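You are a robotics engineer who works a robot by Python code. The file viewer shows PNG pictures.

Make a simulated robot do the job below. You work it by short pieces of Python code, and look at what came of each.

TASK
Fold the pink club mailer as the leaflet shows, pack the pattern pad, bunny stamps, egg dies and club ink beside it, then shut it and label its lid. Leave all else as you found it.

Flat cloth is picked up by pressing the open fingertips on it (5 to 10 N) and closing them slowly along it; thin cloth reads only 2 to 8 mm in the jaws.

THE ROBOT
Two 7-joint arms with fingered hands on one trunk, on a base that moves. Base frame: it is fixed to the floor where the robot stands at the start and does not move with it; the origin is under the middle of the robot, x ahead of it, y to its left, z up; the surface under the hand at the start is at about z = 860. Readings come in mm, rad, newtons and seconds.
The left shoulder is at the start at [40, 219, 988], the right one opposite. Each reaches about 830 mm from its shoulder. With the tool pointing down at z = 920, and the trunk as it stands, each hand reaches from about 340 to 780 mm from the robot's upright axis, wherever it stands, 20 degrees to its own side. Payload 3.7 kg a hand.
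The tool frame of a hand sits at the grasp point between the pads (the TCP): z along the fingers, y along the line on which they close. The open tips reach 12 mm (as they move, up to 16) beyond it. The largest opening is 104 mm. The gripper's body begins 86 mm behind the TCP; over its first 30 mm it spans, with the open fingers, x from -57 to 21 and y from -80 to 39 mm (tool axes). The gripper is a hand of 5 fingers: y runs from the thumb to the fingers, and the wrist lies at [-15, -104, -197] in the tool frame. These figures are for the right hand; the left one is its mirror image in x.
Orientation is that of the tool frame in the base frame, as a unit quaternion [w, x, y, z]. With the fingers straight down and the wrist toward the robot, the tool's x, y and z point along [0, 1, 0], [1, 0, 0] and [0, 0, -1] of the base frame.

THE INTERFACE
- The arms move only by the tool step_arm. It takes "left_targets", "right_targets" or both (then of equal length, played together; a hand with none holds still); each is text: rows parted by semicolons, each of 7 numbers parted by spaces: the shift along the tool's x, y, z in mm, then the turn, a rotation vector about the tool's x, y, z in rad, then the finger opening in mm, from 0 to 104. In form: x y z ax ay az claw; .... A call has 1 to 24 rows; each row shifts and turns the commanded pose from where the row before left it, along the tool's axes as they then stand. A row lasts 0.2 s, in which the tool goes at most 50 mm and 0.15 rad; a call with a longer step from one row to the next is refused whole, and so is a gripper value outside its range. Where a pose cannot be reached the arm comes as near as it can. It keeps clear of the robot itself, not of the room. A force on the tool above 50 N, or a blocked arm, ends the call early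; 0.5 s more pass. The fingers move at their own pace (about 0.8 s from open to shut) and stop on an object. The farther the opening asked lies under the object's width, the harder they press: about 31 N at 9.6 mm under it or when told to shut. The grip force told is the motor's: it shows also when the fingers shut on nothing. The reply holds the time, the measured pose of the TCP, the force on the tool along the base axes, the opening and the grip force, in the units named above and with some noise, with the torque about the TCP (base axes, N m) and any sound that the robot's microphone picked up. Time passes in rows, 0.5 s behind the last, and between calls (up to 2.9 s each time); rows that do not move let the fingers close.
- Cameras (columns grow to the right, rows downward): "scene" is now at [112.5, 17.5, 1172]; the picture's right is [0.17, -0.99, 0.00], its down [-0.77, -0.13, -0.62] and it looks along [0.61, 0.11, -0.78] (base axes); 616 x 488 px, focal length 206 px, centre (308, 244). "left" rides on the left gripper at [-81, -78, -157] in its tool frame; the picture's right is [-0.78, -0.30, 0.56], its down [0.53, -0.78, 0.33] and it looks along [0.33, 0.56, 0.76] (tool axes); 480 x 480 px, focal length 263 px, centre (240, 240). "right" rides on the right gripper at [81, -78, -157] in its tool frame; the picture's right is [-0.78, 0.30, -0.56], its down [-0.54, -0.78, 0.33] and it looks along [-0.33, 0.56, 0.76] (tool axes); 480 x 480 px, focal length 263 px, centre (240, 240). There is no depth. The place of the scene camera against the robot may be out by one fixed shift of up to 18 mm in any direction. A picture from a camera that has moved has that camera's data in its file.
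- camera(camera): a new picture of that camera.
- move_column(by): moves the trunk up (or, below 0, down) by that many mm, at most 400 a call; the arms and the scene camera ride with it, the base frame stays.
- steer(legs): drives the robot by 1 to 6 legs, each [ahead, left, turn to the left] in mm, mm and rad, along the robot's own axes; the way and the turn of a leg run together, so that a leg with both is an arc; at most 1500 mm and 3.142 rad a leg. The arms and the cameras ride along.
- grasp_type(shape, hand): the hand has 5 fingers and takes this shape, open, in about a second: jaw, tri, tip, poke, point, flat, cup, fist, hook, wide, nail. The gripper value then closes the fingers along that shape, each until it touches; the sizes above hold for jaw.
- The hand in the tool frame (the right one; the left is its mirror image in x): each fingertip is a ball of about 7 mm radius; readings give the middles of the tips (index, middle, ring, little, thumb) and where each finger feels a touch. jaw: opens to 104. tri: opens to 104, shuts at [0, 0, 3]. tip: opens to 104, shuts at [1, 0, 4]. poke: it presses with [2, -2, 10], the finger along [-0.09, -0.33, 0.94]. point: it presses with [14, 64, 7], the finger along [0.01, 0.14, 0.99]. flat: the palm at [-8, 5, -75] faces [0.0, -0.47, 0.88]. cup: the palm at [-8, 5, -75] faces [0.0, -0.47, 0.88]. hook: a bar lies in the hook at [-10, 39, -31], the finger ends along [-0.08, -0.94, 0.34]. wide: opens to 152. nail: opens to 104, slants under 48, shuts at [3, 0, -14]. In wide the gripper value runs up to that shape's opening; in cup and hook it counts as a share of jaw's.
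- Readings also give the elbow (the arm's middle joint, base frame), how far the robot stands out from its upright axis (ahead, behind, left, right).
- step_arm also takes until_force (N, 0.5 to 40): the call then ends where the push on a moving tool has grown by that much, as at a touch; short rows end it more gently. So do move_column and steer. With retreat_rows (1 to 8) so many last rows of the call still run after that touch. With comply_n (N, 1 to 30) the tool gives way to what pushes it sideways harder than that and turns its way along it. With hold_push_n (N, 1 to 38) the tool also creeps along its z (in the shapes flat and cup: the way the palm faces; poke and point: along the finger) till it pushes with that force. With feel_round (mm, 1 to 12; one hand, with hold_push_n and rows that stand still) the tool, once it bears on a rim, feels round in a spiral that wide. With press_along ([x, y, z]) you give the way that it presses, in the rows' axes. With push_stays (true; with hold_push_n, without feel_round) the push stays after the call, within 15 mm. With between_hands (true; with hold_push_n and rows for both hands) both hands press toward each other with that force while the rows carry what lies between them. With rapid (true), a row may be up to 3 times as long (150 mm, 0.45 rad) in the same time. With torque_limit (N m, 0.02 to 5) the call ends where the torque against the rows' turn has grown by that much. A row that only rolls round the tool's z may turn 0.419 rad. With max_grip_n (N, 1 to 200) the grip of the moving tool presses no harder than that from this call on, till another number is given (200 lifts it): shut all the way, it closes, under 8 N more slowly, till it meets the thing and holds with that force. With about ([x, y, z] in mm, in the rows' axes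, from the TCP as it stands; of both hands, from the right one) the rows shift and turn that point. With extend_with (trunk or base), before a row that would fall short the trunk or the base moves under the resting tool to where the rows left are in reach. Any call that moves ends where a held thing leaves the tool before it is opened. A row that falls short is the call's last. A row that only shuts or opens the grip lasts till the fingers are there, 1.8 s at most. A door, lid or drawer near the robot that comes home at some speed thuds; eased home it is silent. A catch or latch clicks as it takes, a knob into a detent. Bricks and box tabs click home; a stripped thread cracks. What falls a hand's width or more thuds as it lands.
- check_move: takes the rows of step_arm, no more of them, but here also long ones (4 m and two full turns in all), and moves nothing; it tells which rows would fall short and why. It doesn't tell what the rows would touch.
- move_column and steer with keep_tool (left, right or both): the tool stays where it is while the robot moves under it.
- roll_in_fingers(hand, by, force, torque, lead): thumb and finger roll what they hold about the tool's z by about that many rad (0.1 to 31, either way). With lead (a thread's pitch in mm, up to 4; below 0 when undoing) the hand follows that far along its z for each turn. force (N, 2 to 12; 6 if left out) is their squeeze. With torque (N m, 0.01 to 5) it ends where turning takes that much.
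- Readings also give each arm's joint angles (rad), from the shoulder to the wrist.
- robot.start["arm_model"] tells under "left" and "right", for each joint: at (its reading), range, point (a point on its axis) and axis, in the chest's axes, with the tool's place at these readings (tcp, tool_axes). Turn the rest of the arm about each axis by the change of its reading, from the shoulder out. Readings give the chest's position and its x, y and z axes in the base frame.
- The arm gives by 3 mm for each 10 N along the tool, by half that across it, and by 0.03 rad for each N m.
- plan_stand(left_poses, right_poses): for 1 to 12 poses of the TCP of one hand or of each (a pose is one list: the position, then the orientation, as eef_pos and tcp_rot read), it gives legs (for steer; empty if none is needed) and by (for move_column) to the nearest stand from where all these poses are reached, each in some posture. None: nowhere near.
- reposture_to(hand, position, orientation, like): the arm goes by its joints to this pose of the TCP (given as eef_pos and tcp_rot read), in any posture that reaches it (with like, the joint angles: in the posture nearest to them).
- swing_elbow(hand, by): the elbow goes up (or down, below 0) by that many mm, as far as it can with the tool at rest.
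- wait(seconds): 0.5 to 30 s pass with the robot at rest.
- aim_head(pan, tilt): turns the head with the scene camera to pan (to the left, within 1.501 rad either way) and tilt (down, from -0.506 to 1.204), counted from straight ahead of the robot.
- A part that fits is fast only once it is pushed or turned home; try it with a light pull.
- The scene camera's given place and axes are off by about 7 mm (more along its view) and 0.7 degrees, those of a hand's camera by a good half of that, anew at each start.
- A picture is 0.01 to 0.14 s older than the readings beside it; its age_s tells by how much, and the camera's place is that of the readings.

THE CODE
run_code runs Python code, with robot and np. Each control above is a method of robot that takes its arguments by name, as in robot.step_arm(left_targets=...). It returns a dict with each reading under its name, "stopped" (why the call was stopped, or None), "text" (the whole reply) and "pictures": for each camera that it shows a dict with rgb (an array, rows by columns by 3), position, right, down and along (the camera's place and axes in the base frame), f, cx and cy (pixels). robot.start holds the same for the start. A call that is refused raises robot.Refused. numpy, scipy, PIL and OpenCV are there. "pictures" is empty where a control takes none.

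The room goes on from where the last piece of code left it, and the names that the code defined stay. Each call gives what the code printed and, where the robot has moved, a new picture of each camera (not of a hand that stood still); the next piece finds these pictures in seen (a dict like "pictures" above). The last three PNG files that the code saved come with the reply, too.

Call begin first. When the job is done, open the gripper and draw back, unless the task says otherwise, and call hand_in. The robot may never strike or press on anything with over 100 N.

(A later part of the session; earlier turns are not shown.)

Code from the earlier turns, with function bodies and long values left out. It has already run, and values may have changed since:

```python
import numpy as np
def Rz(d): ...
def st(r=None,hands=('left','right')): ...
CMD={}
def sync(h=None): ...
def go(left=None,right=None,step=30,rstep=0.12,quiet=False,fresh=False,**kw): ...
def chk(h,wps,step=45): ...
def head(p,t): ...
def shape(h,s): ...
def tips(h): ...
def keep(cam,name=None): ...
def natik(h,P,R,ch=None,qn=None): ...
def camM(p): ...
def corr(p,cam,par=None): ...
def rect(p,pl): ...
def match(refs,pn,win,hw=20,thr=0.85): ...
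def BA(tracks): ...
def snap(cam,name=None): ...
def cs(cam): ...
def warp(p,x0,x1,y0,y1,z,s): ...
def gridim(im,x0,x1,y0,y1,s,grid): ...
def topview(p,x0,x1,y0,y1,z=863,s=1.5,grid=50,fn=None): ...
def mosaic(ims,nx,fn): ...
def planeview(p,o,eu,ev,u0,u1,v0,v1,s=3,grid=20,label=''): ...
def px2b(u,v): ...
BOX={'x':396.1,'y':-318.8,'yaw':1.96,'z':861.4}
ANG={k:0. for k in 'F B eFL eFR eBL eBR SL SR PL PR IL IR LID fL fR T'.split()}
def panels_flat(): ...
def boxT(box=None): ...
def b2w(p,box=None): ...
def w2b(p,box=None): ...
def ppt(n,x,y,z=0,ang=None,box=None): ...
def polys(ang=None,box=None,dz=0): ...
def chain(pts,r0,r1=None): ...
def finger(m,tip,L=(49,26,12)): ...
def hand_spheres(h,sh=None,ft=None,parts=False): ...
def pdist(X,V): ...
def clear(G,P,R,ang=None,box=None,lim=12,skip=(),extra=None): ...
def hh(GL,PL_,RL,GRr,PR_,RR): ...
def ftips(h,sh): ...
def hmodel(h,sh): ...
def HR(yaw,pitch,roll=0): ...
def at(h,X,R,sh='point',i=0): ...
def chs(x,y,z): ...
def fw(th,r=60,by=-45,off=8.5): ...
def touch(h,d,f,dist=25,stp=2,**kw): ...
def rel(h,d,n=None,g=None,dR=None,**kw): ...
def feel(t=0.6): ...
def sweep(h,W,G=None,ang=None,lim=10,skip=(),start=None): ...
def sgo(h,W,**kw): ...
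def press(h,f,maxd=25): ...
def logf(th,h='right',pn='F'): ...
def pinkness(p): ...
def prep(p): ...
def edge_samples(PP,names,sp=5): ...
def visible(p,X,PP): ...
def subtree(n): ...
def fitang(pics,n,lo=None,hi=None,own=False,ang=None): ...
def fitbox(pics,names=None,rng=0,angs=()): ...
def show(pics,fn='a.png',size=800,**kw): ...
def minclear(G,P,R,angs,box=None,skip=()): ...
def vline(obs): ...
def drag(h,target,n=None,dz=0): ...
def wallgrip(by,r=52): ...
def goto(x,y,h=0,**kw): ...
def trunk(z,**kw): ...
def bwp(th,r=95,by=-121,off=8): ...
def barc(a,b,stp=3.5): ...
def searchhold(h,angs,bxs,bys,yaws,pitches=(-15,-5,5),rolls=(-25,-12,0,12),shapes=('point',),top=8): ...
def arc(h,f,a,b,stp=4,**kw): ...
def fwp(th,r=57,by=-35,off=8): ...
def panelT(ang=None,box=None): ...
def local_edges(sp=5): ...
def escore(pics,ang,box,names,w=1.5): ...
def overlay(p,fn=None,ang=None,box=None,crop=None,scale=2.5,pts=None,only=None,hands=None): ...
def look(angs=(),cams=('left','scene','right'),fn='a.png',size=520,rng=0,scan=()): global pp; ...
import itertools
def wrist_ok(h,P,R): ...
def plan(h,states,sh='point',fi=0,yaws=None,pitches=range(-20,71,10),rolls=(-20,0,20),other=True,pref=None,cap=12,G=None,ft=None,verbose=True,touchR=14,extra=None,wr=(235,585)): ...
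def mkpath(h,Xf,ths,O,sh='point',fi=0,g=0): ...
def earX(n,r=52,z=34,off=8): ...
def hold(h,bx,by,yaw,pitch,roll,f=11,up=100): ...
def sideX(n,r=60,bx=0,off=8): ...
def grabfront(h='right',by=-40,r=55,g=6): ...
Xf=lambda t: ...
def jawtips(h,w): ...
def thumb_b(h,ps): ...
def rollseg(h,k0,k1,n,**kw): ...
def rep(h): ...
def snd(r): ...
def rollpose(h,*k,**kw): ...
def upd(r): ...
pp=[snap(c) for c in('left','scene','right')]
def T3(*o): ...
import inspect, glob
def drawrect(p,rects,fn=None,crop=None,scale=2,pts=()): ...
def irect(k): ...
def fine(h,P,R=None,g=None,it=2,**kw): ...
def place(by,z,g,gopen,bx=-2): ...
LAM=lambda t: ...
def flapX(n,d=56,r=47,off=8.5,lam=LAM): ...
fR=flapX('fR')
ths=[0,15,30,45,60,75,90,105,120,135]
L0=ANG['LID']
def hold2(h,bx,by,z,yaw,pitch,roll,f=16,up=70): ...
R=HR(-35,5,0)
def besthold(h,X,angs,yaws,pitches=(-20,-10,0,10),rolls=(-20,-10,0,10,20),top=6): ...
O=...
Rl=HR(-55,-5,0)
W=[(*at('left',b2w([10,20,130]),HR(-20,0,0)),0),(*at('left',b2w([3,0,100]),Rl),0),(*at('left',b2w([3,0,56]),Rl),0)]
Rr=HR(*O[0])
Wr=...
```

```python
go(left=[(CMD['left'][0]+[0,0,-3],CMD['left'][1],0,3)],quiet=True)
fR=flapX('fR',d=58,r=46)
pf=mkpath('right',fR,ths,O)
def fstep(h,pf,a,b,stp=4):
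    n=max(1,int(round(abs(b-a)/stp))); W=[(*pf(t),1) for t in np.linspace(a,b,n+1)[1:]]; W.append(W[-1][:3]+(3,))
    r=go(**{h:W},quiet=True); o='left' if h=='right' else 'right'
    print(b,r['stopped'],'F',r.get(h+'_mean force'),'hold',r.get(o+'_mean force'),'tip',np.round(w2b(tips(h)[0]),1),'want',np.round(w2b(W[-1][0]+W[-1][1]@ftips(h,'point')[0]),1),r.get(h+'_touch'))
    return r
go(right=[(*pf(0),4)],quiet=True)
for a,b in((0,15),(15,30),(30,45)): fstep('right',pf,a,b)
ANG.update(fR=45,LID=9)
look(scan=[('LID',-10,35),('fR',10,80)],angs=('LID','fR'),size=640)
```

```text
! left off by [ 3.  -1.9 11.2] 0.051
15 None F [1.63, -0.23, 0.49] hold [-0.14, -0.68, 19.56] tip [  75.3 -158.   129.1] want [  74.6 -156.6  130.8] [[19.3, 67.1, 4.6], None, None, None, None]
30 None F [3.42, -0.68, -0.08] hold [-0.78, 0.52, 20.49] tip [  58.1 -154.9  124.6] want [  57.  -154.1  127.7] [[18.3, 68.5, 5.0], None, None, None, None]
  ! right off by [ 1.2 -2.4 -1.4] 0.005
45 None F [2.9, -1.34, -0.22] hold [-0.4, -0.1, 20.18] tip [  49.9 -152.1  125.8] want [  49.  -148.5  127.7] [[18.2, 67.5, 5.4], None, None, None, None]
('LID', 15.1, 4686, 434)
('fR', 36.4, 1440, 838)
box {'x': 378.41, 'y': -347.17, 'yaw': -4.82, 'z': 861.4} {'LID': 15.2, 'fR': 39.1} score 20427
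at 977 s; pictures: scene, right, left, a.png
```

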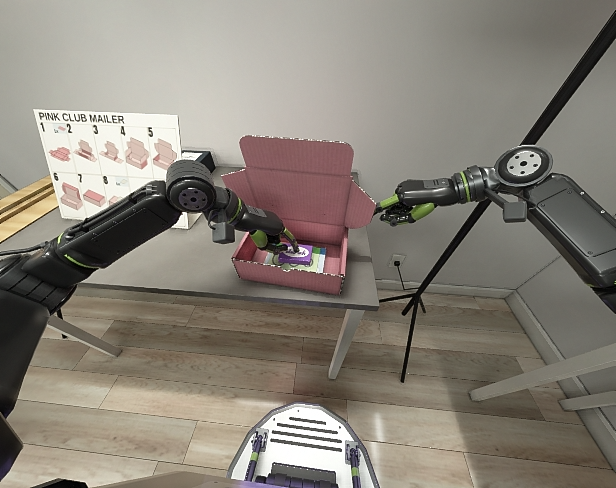

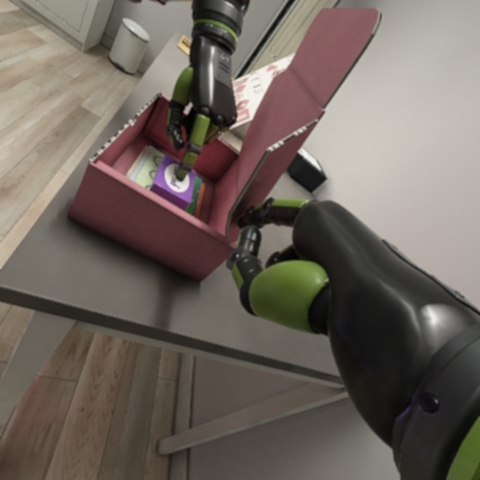

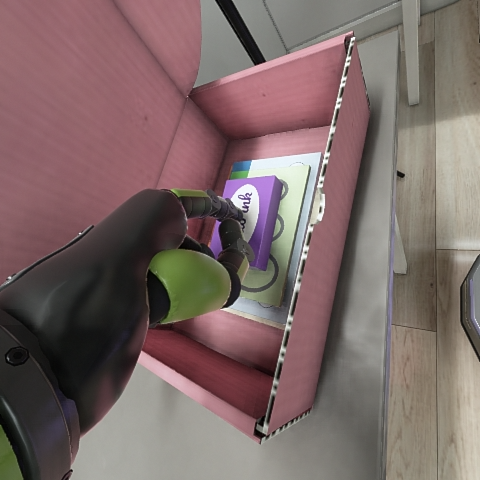

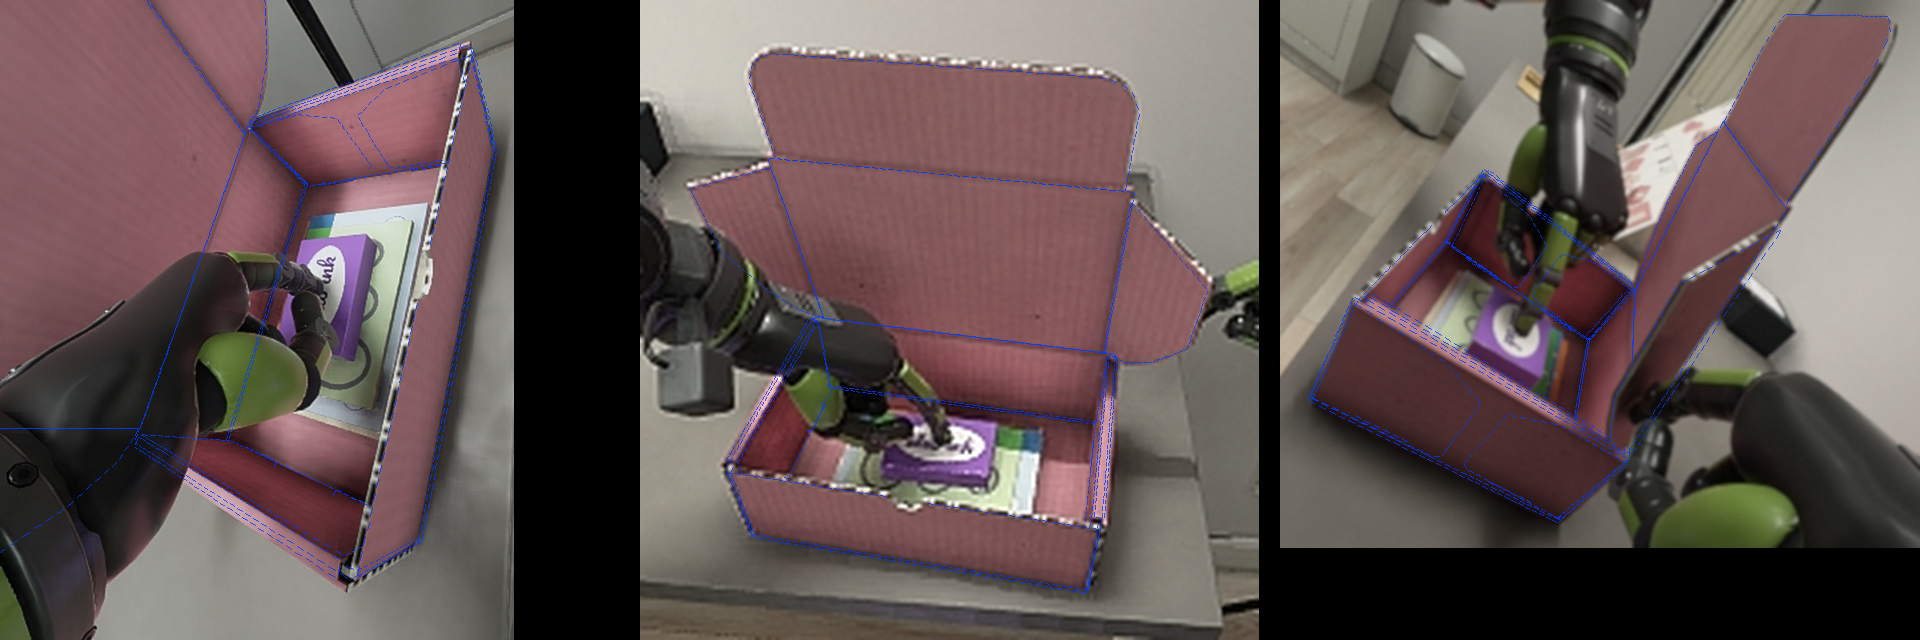

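```python
for a,b in((45,60),(60,72),(72,82),(82,92)):
    r=fstep('right',pf,a,b)
    if np.linalg.norm(r['right_mean force'])>6.5: break
ANG.update(fR=b-3,LID=2)
look(scan=[('LID',-10,35),('fR',40,110)],angs=('LID','fR'),size=640)
```

```text
! right off by [ 0.7 -1.3 -3.8] 0.003
60 None F [1.06, -2.96, -0.61] hold [-0.19, -0.01, 19.71] tip [  47.1 -142.9  127.2] want [  46.9 -140.4  131.4] [[18.9, 68.3, 5.1], None, None, None, None]
  ! right off by [ 0.3 -0.9 -2.6] 0.005
72 None F [0.09, -2.94, -0.74] hold [0.49, -0.15, 19.1] tip [  45.1 -132.9  130.2] want [  44.7 -132.3  133.7] [[19.2, 67.6, 5.2], None, None, None, None]
82 None F [0.82, -2.38, -1.45] hold [-0.01, -0.09, 19.4] tip [  42.8 -124.2  131.8] want [  42.9 -124.8  134.8] [[19.1, 69.1, 4.4], None, None, None, None]
  ! right off by [-1.9 -0.7 -1.5] 0.005
92 None F [-0.1, -2.79, -0.81] hold [0.3, -0.43, 19.71] tip [  40.2 -118.6  134.6] want [  41.8 -116.9  135.5] [[10.6, 69.1, 5.1], None, None, None, None]
('LID', 6.0, 5285, 782)
('fR', 95.0, 1390, 680)
box {'x': 378.28, 'y': -346.87, 'yaw': -4.78, 'z': 861.4} {'LID': 5.7, 'fR': 94.4} score 22123
at 983 s; pictures: scene, right, a.png
```

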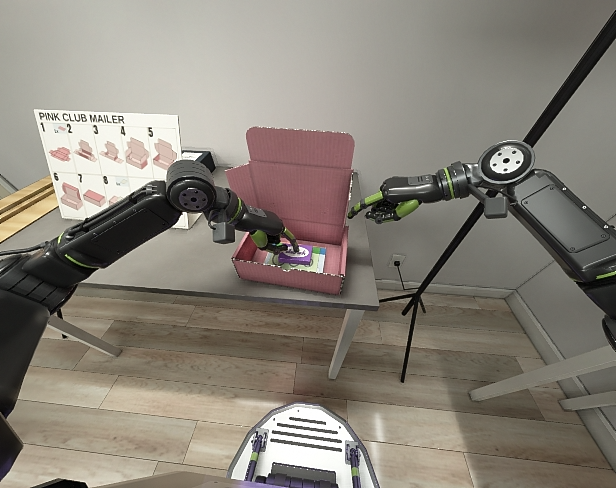

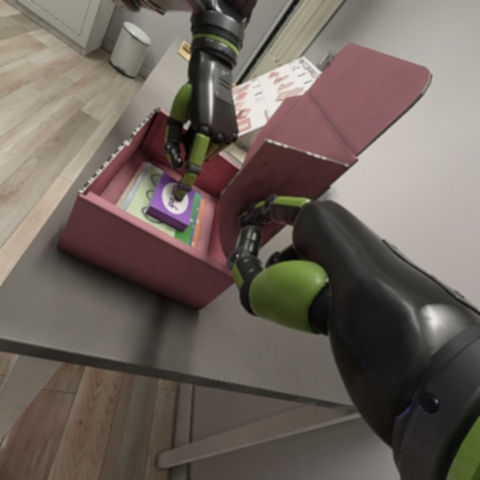

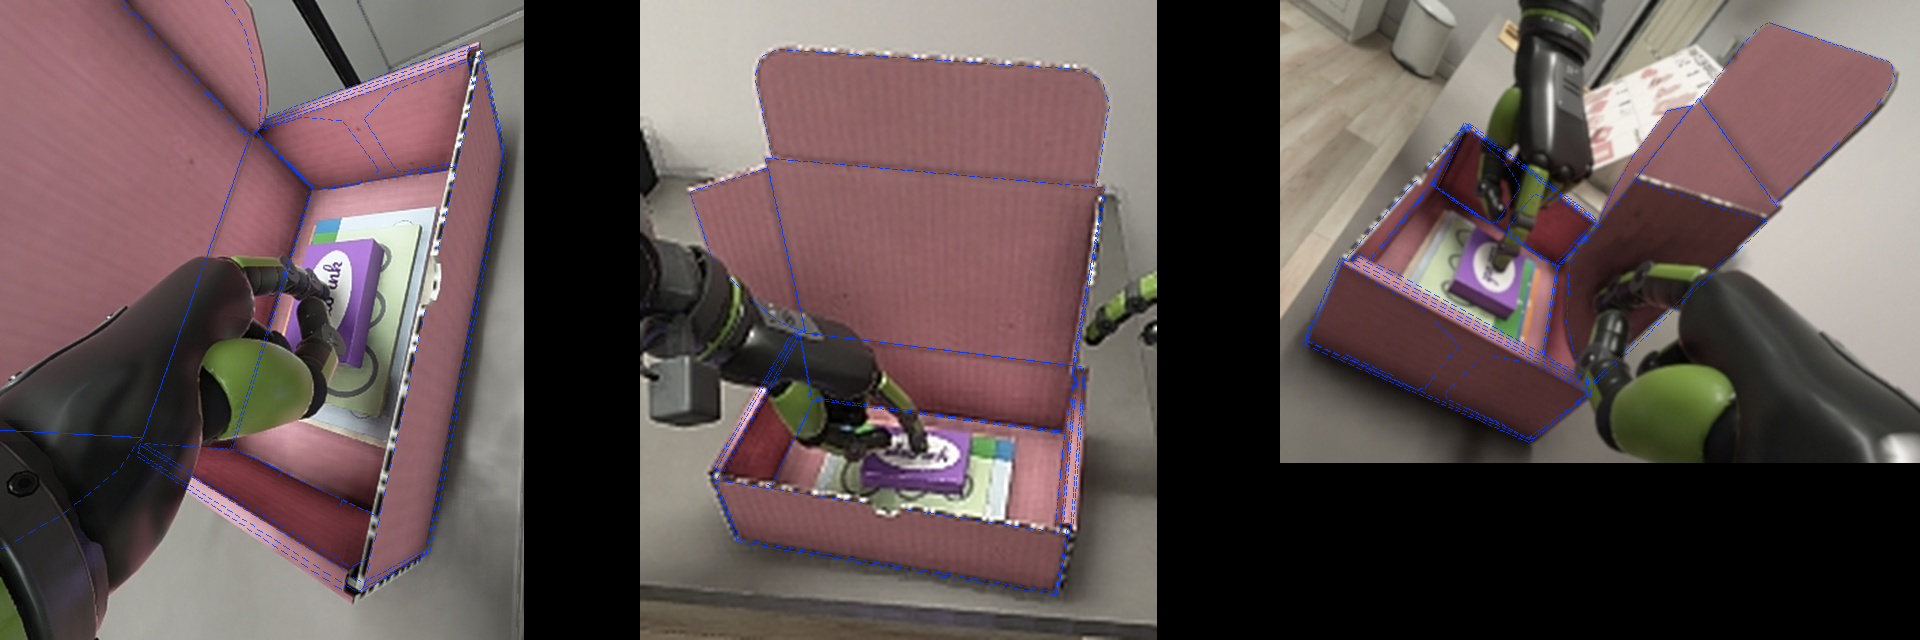

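```python
for a,b in((92,110),(110,126)):
    r=fstep('right',pf,a,b)
    if np.linalg.norm(r['right_mean force'])>6.5: break
ANG.update(fR=128,LID=0)
look(scan=[('LID',-15,25),('fR',100,150)],angs=('LID','fR'),size=640,fn='b.png')
for a,b in((126,105),(105,90),(90,72)): r=fstep('right',pf,a,b)
ANG.update(fR=92,LID=0)
look(scan=[('LID',-15,25),('fR',70,115)],angs=('LID','fR'),size=640)
```

```text
110 None F [-0.73, -3.31, -0.45] hold [0.55, -0.41, 19.42] tip [  42.8 -100.4  135.7] want [  43.5 -102.3  136.5] [[10.3, 72.3, 4.0], None, None, None, None]
126 None F [-2.17, -3.01, 1.51] hold [0.95, -0.64, 18.63] tip [ 48.4 -93.5 136.3] want [ 48.7 -89.8 136.7] [[10.8, 68.1, 5.0], None, None, None, None]
('LID', 2.0, 5234, 1283)
('fR', 133.6, 1807, 762)
box {'x': 379.0, 'y': -347.13, 'yaw': -4.86, 'z': 861.4} {'LID': 2.1, 'fR': 133.5} score 23024
  ! right off by [ 0.5 -0.3 -2.8] 0.003
105 None F [-0.7, -0.4, 0.19] hold [0.38, 0.08, 18.82] tip [  43.6 -106.7  132.4] want [  42.6 -106.3  136.3] [[10.0, 68.9, 5.1], None, None, None, None]
90 None F [-0.1, 0.12, 0.26] hold [-0.1, -0.84, 19.22] tip [  43.3 -117.7  132.9] want [  41.9 -118.5  135.4] None
72 None F [0.25, -0.1, -0.08] hold [0.12, -0.3, 19.01] tip [  44.3 -132.4  131.4] want [  44.7 -132.3  133.7] None
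('LID', 3.3, 4826, 885)
('fR', 96.6, 1392, 902)
box {'x': 378.35, 'y': -347.21, 'yaw': -4.77, 'z': 861.4} {'LID': 3.2, 'fR': 94.8} score 21505
at 992 s; pictures: scene, right, b.png, a.png
```

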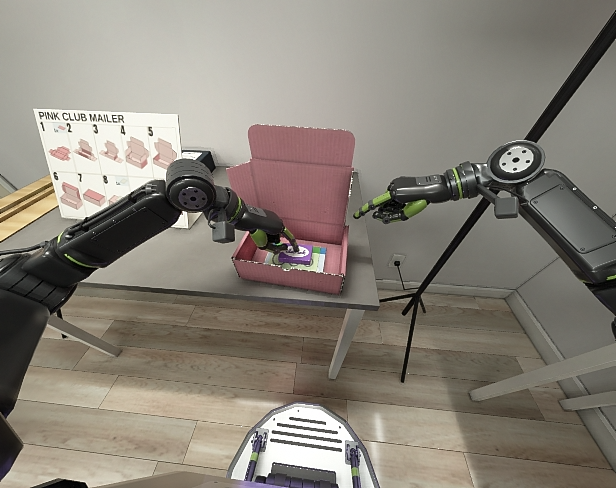

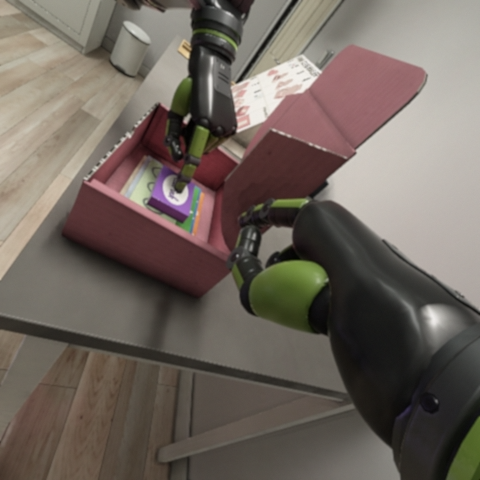

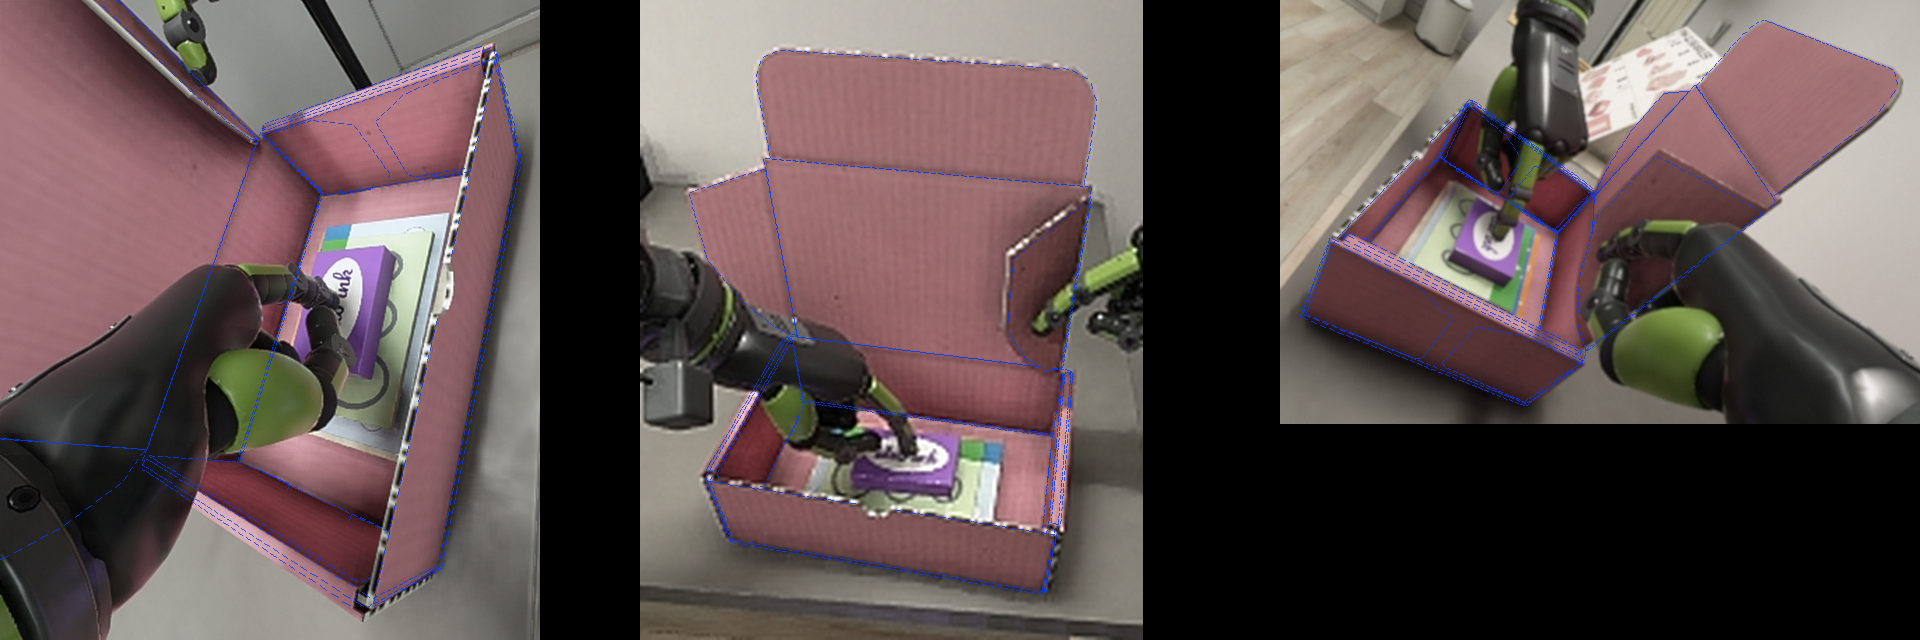

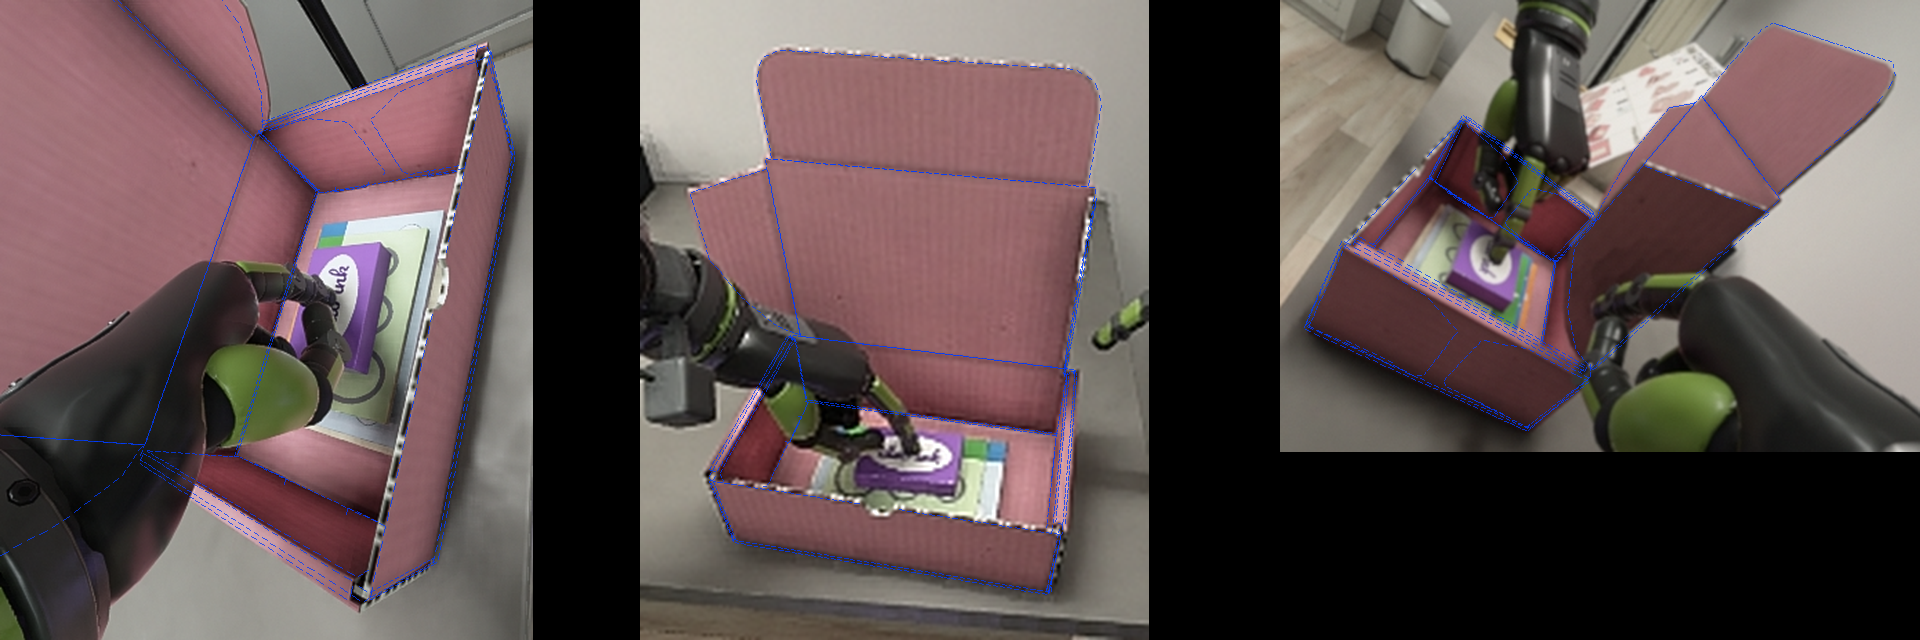

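```python
Wr=[(*at('right',b2w([20,-170,140]),HR(70,20,0)),0),(*at('right',b2w([-60,-200,170]),HR(40,10,0)),0)]
sweep('right',Wr); sgo('right',Wr,quiet=True)
sync('left')
Wl=[(*at('left',b2w([3,0,70]),Rl),0,4),(*at('left',b2w([-10,10,130]),Rl),0),(*at('left',b2w([-60,110,170]),HR(-45,10,0)),0)]
sweep('left',Wl); sgo('left',Wl,quiet=True)
goto(-85,-270,0)
head(-0.15,0.8)
look(angs=('LID','fR'),size=640)
L0=ANG['LID']
LAM=lambda t: float(np.interp(t,[0,12,30,45,60,75,100,140],[0,6,12,9,2,-2,-4,-7]))
fL=flapX('fL',d=58,r=46,lam=LAM)
besthold('right',b2w([3,0,44]),[{'LID':L0},{'LID':20,'fL':30},{'fL':135}],range(0,81,10))
O=plan('left',[(fL(t),{'fL':t,'LID':L0+LAM(t)},['fL']) for t in ths],yaws=range(-130,-19,10),pitches=range(-20,61,10),rolls=(-40,-20,0,20,40),other=False,pref=(-70,20,0),wr=(200,560))
```

```text
! right off by [ 0.1  1.3 -2.4] 0.003
  ! left off by [ 1.1 -1.3 -5. ] 0.058
base [-83.1, -270.0, 0.001] None
box {'x': 379.56, 'y': -346.53, 'yaw': -4.96, 'z': 861.4} {'LID': 3.3, 'fR': 90.6} score 21763
(22.9, (0, -20, 0), 363, 'thumb-F')
(23.8, (10, -20, 0), 365, 'thumb-F')
(21.6, (0, -20, -10), 379, 'thumb-F')
(19.2, (0, -20, 10), 351, 'palm-fR')
(26.0, (20, -20, 0), 370, 'thumb-F')
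(18.9, (40, -10, -10), 332, 'thumb-F')
0 [-80.  30. -20.] clear 9.4 fL:index wrist 554
1 [-90.  20.   0.] clear 11.5 fL:index wrist 546
2 [-80.  20.   0.] clear 15.1 fL:index wrist 491
3 [-80.  20.   0.] clear 15.9 fL:index wrist 482
4 [-80.  20.   0.] clear 16.0 fL:index wrist 478
5 [-80.  20.   0.] clear 16.6 fL:index wrist 473
6 [-80.  20.   0.] clear 17.3 fL:index wrist 468
7 [-80.  20.   0.] clear 17.5 fL:index wrist 467
8 [-80.  20.   0.] clear 17.3 fL:index wrist 469
9 [-80.  20.   0.] clear 16.6 fL:index wrist 474
at 1001 s; pictures: scene, right, left, a.png
```

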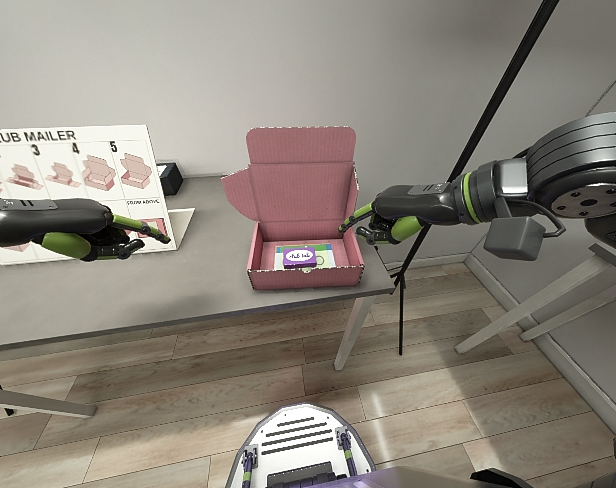

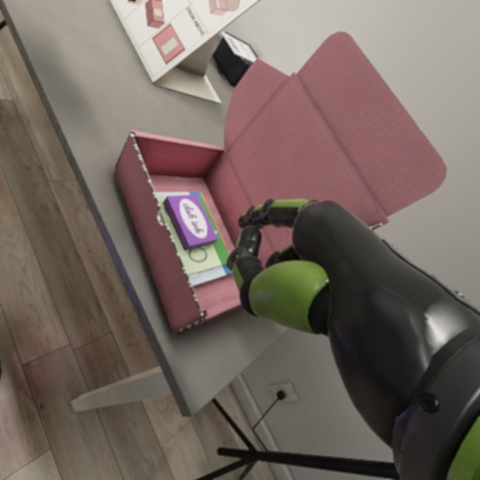

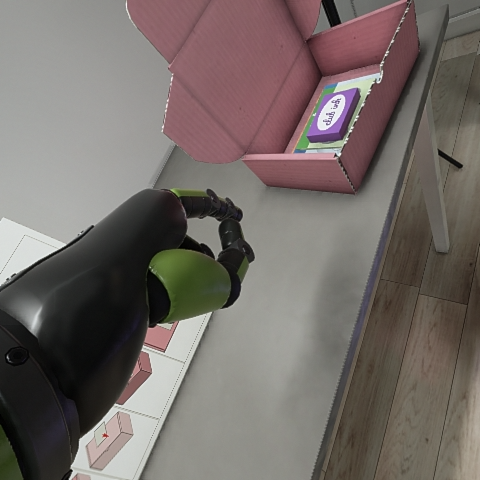

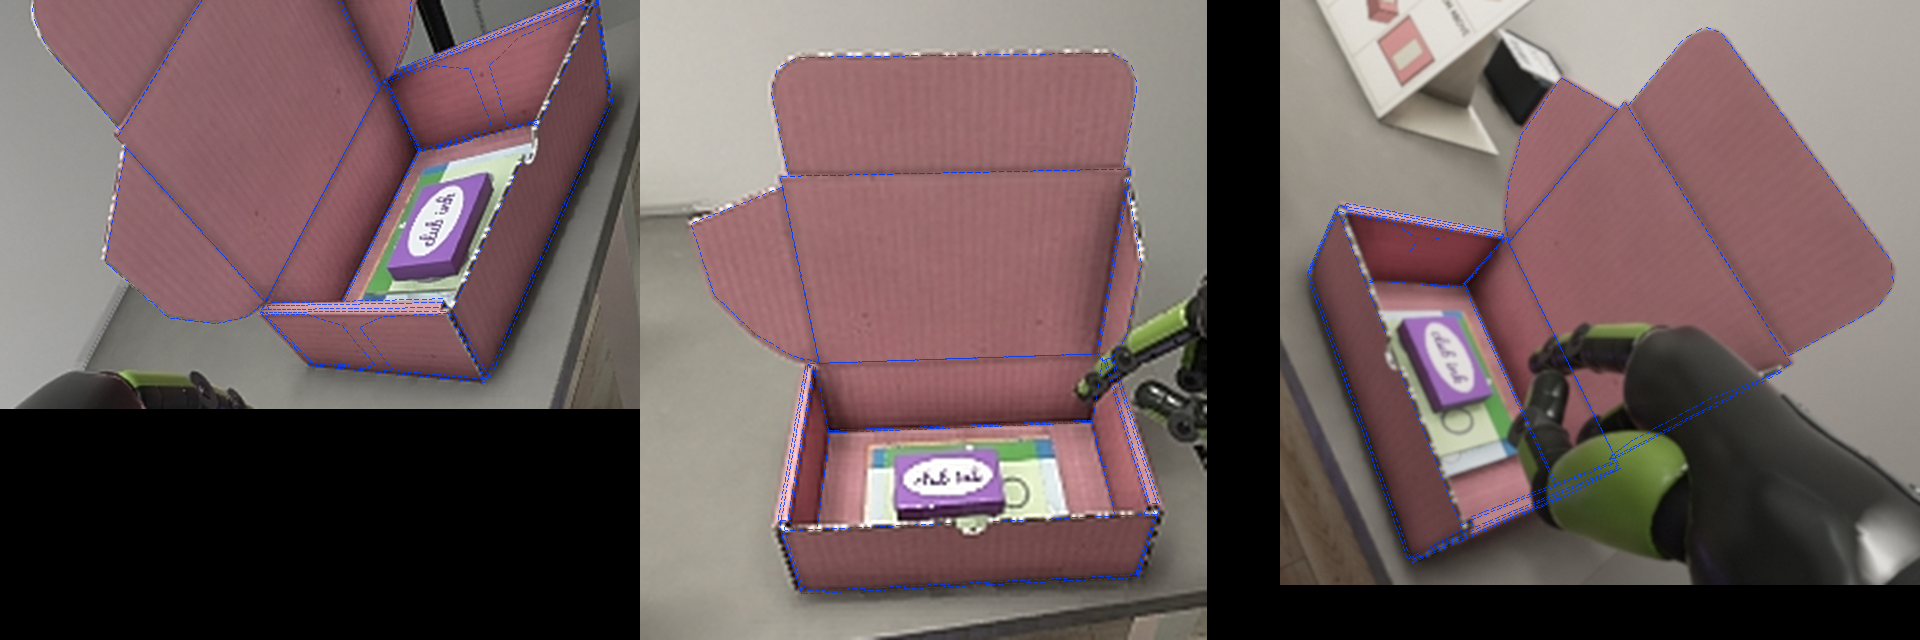

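```python
def bview(p,z,s=3,u=(-100,100),v=(-130,130)):
    Rb=Rz(BOX['yaw']); return planeview(p,b2w([0,0,z]),Rb@[0,-1,0],Rb@[1,0,0],v[0],v[1],u[0],u[1],s=s)
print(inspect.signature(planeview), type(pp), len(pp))
mosaic([bview(p,36.5) for p in pp],2,'a.png')
```

```text
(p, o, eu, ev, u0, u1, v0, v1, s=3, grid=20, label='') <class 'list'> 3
at 1001 s; pictures: a.png
```

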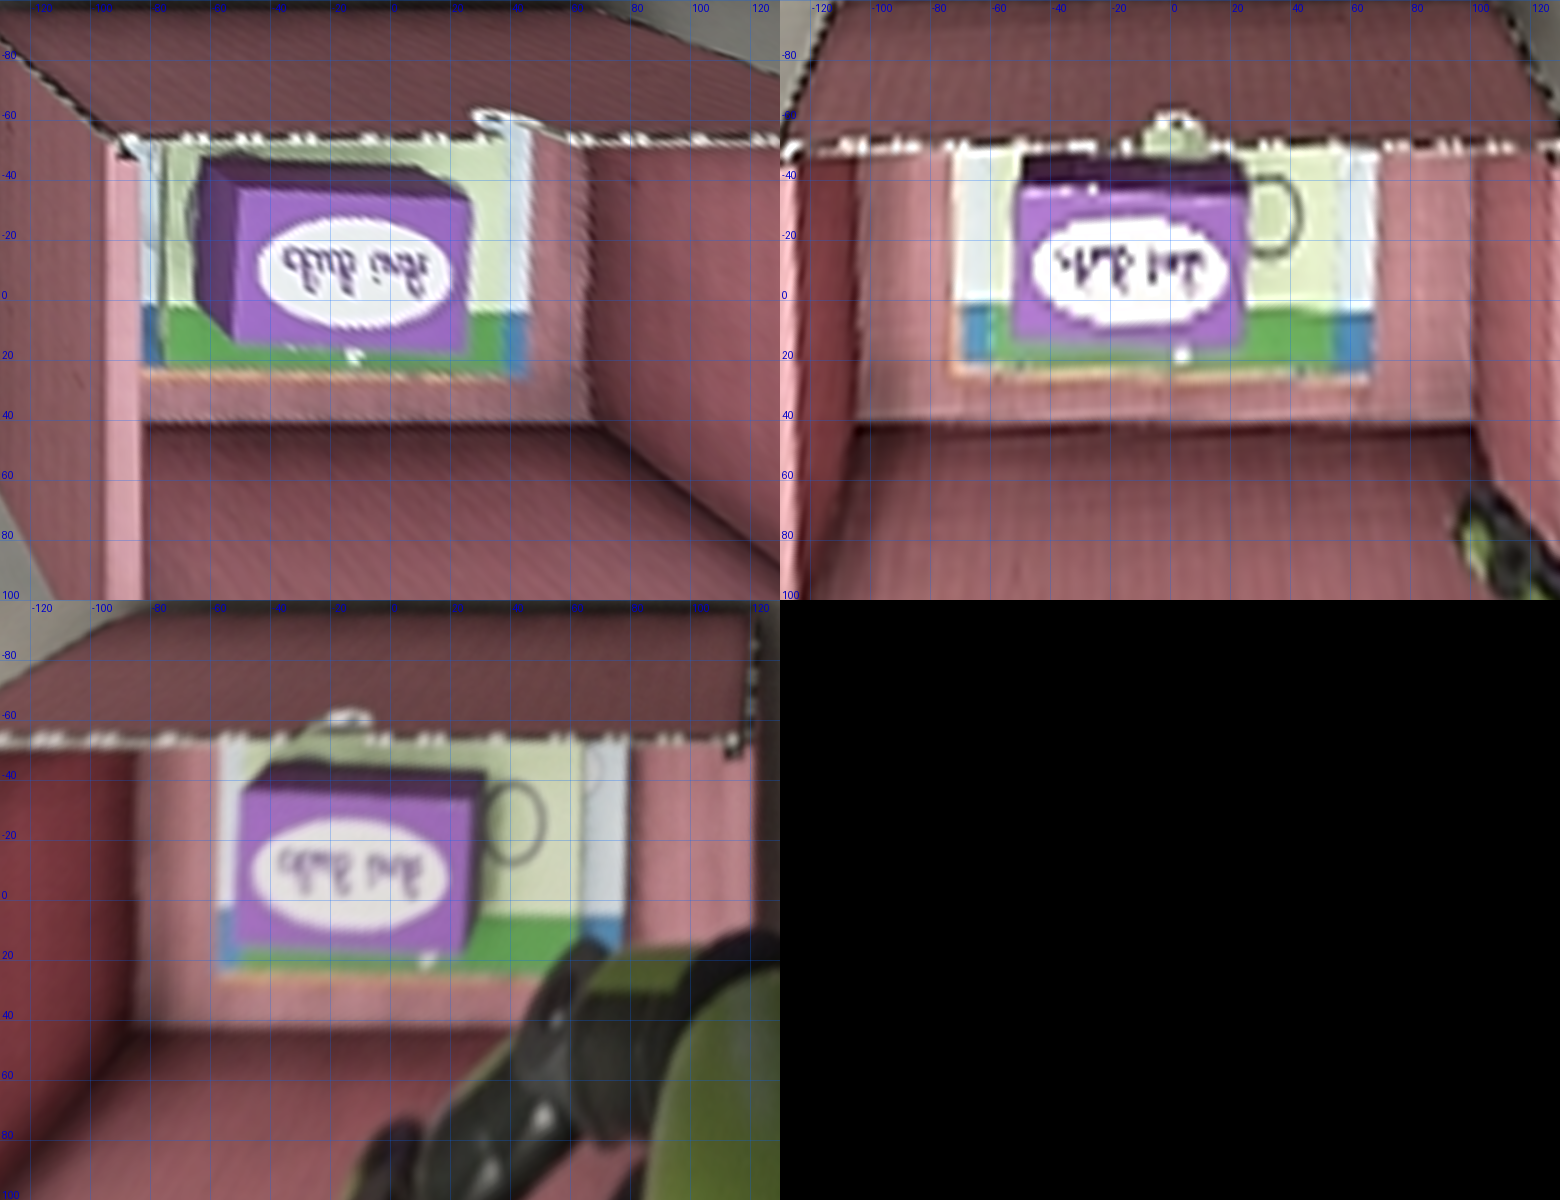

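```python
sync()
Rr=HR(35,-15,-5)
W=[(*at('right',b2w([-15,-10,135]),HR(35,0,0)),0),(*at('right',b2w([-11,13,100]),Rr),0),(*at('right',b2w([-11,13,56]),Rr),0)]
sweep('right',W); sgo('right',W,quiet=True)
touch('right',[0,0,-1],2.5,22,2)
t0=w2b(tips('right')[0]); print('tip',np.round(t0,1))
go(right=[(CMD['right'][0]+[0,0,-1.5],Rr,0,2),(CMD['right'][0]+b2w([3,-1,t0[2]])-b2w(t0)+[0,0,-1.5],Rr,0,8)],quiet=True)
print('tip',np.round(w2b(tips('right')[0]),1))
for i in range(5):
    r=go(right=[(CMD['right'][0]+[0,0,-2.5],Rr,0,1),(CMD['right'][0]+[0,0,-2.5],Rr,0,3)],quiet=True); print(r['right_mean force'])
    if r['right_mean force'][2]>15: break
print('tip',np.round(w2b(tips('right')[0]),1))
O[0]=[-84,24,-16]; O[1]=[-86,20,-4]
Rl=HR(*O[0]); X0=w2b(fL(0))
Wl=[(*at('left',b2w([40,235,150]),HR(-75,20,-5)),0),(*at('left',b2w([X0[0]+12,210,140]),HR(-80,24,-16)),0),(*at('left',b2w(X0+[11,2,0]),Rl),0)]
print(chk('left',Wl)); sweep('left',Wl,lim=25)
```

```text
! right off by [ 0.3 -1.8 10.3] 0.003
touch right stopped in row 8 (right hand): the force on the tool changed by as much as was asked; the commanded pose now lies on the row's line, as far along as the tool got tip [ 369.3 -334.7  907.6] F [-0.2, 1.3, 0.6] {'right_touch': [[18.1, 67.9, 5.2], None, None, None, None]}
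tip [-11.3  10.9  46.2]
tip [ 1.3 -0.2 44.5]
[-0.19, 0.38, 5.71]
  ! right off by [0.8 0.8 2.5] 0.024
[-0.39, -1.08, 9.25]
  ! right off by [ 0.5 -0.3  5.5] 0.029
[-1.81, -2.54, 13.54]
  ! right off by [ 0.9 -0.1  7.6] 0.034
[-2.0, -2.52, 15.11]
tip [ 2.5  0.1 43. ]
every row is in reach
left fingertips at the last pose, as now bent (base frame): [[496.0, -199.0, 991.0], [516.0, -108.0, 1007.0], [531.0, -102.0, 1007.0], [544.0, -99.0, 1008.0], [491.0, -159.0, 1004.0]]
at 1012 s; pictures: scene, right
```

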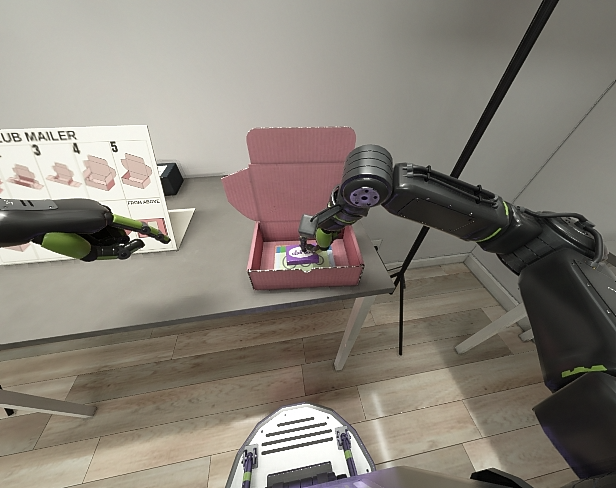

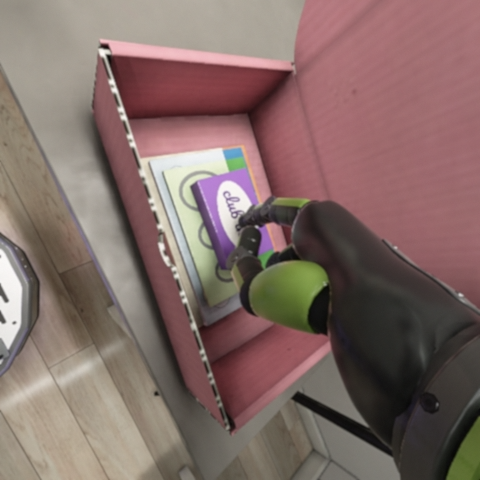

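```python
c=sweep('left',Wl,lim=30); print(c)
if c is not None and min([v for k,v in c.items() if 'leaf' in k]+[99])>20 and min(list(c.values())+[99])>2:
    sgo('left',Wl,quiet=True)
    pf=mkpath('left',fL,ths,O)
    go(left=[(*pf(0),4)],quiet=True)
    for a,b in((0,15),(15,30),(30,45)): fstep('left',pf,a,b)
    ANG.update(fL=42,LID=14)
    look(scan=[('LID',-10,35),('fL',10,80)],angs=('LID','fL'),size=640)
```

```text
{'little-leaf': 27.2, 'palm-leaf': 6.7, 'wrist-leaf': 10.0, 'index-fL': 10.7, 'thumb-fL': 16.7}
at 1012 s; pictures: none, as the robot has not moved
```

```python
G=hmodel('left','point')
def cl(h,X,o,ang=None,G=None,lim=60):
    P,R=at(h,X,HR(*o)); c=clear(G or hmodel(h,'point'),P,R,ang=ang,lim=lim); return c,wrist_ok(h,P,R)
for nm,X in (('edge',b2w([X0[0]-8,190,128])),('back',b2w([X0[0]+8,186,128])),('start',b2w(X0+[6,2,0]))):
    out=[]
    for o in itertools.product(range(-100,-49,10),(10,20,30,40,50),(-30,-20,-10,0,10)):
        c,w=cl('left',X,o,G=G); lf=min([v for k,v in c.items() if 'leaf' in k]+[60]); ot=min([v for k,v in c.items() if 'leaf' not in k]+[60])
        if w<575: out.append((min(lf-20,ot*1.5),o,lf,ot,round(w)))
    out.sort(reverse=True); print(nm); [print('  ',o) for o in out[:7]]
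```

```text
edge
   (16.950000000000003, (-50, 50, 10), 60, 11.3, 408)
   (16.950000000000003, (-50, 50, 0), 60, 11.3, 409)
   (16.950000000000003, (-50, 50, -10), 60, 11.3, 410)
   (16.950000000000003, (-50, 50, -20), 60, 11.3, 410)
   (16.950000000000003, (-50, 50, -30), 58.2, 11.3, 409)
   (16.950000000000003, (-50, 40, 10), 60, 11.3, 394)
   (16.950000000000003, (-50, 40, 0), 60, 11.3, 402)
back
   (22.200000000000003, (-50, 50, -10), 58.4, 14.8, 423)
   (22.200000000000003, (-50, 50, -20), 53.6, 14.8, 423)
   (22.200000000000003, (-50, 50, -30), 50.8, 14.8, 422)
   (22.200000000000003, (-50, 40, -10), 60, 14.8, 422)
   (22.200000000000003, (-50, 40, -20), 54.6, 14.8, 429)
   (22.200000000000003, (-50, 40, -30), 48.7, 14.8, 434)
   (22.200000000000003, (-50, 30, -20), 55.7, 14.8, 442)
start
   (9.0, (-50, 10, -30), 60, 6.0, 498)
   (9.0, (-60, 20, -30), 52.7, 6.0, 510)
   (9.0, (-60, 10, -20), 60, 6.0, 517)
   (9.0, (-60, 10, -30), 52.3, 6.0, 537)
   (9.0, (-70, 40, -30), 33.8, 6.0, 511)
   (9.0, (-70, 30, -20), 41.3, 6.0, 518)
   (9.0, (-70, 30, -30), 32.6, 6.0, 530)
at 1012 s; pictures: none, as the robot has not moved
```

```python
O[0]=[-66,24,-24]; O[1]=[-76,22,-12]
Wl=[(*at('left',b2w([40,200,135]),HR(-55,28,-10)),0),(*at('left',b2w([X0[0]-8,190,128]),HR(-55,28,-20)),0),(*at('left',b2w([X0[0]+8,186,128]),HR(-58,26,-24)),0),(*at('left',b2w(X0+[6,2,0]),HR(*O[0])),0)]
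pf=mkpath('left',fL,ths,O)
c=sweep('left',Wl,lim=45); print(c); print(chk('left',Wl+[pf(t) for t in (15,45,90,130)]))
for t in (0,15,30): print(t,clear(G,*pf(t)[:2],ang={'fL':t,'LID':L0+LAM(t)},lim=40))
if min([v for k,v in c.items() if 'leaf' in k]+[99])>25 and min(list(c.values())+[99])>2:
    sgo('left',Wl,quiet=True)
    go(left=[(*pf(0),4)],quiet=True)
    for a,b in((0,15),(15,30),(30,45)): fstep('left',pf,a,b)
    ANG.update(fL=42,LID=14)
    look(scan=[('LID',-10,35),('fL',10,80)],angs=('LID','fL'),size=640)
```

```text
{'index-fL': 5.6, 'thumb-fL': 10.9, 'palm-leaf': 41.6, 'index-LID': 41.3, 'middle-fL': 38.8}
every row is in reach
left fingertips at the last pose, as now bent (base frame): [[437.0, -265.0, 995.0], [445.0, -176.0, 1024.0], [459.0, -169.0, 1029.0], [471.0, -166.0, 1033.0], [426.0, -227.0, 1010.0]]
0 {'index-LID': 38.3, 'index-fL': -0.0, 'middle-fL': 35.0, 'thumb-fL': 12.3}
15 {'index-LID': 38.3, 'index-fL': -0.0, 'thumb-fL': 14.2}
30 {'index-LID': 38.3, 'index-fL': -0.0, 'thumb-fL': 18.3}
15 None F [1.33, -0.49, 0.17] hold [-1.67, -1.19, 15.51] tip [ 70.9 157.5 130.7] want [ 70.6 156.6 130.1] [[-19.2, 61.7, 1.1], None, None, None, None]
30 None F [2.29, 0.5, 1.51] hold [-1.69, -0.97, 15.45] tip [ 54.8 156.1 126.7] want [ 54.  154.1 126.3] [[-18.9, 65.9, 4.0], None, None, None, None]
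45 None F [2.52, 1.5, 0.55] hold [-1.37, -1.31, 15.68] tip [ 46.  151.2 124.3] want [ 46.1 148.5 125.9] [[-18.1, 68.1, 5.2], None, None, None, None]
('LID', 14.8, 3800, 522)
('fL', 40.1, 1765, 473)
box {'x': 380.13, 'y': -345.05, 'yaw': -4.8, 'z': 861.4} {'LID': 14.9, 'fL': 42.2} score 18621
at 1022 s; pictures: scene, right, left, a.png
```

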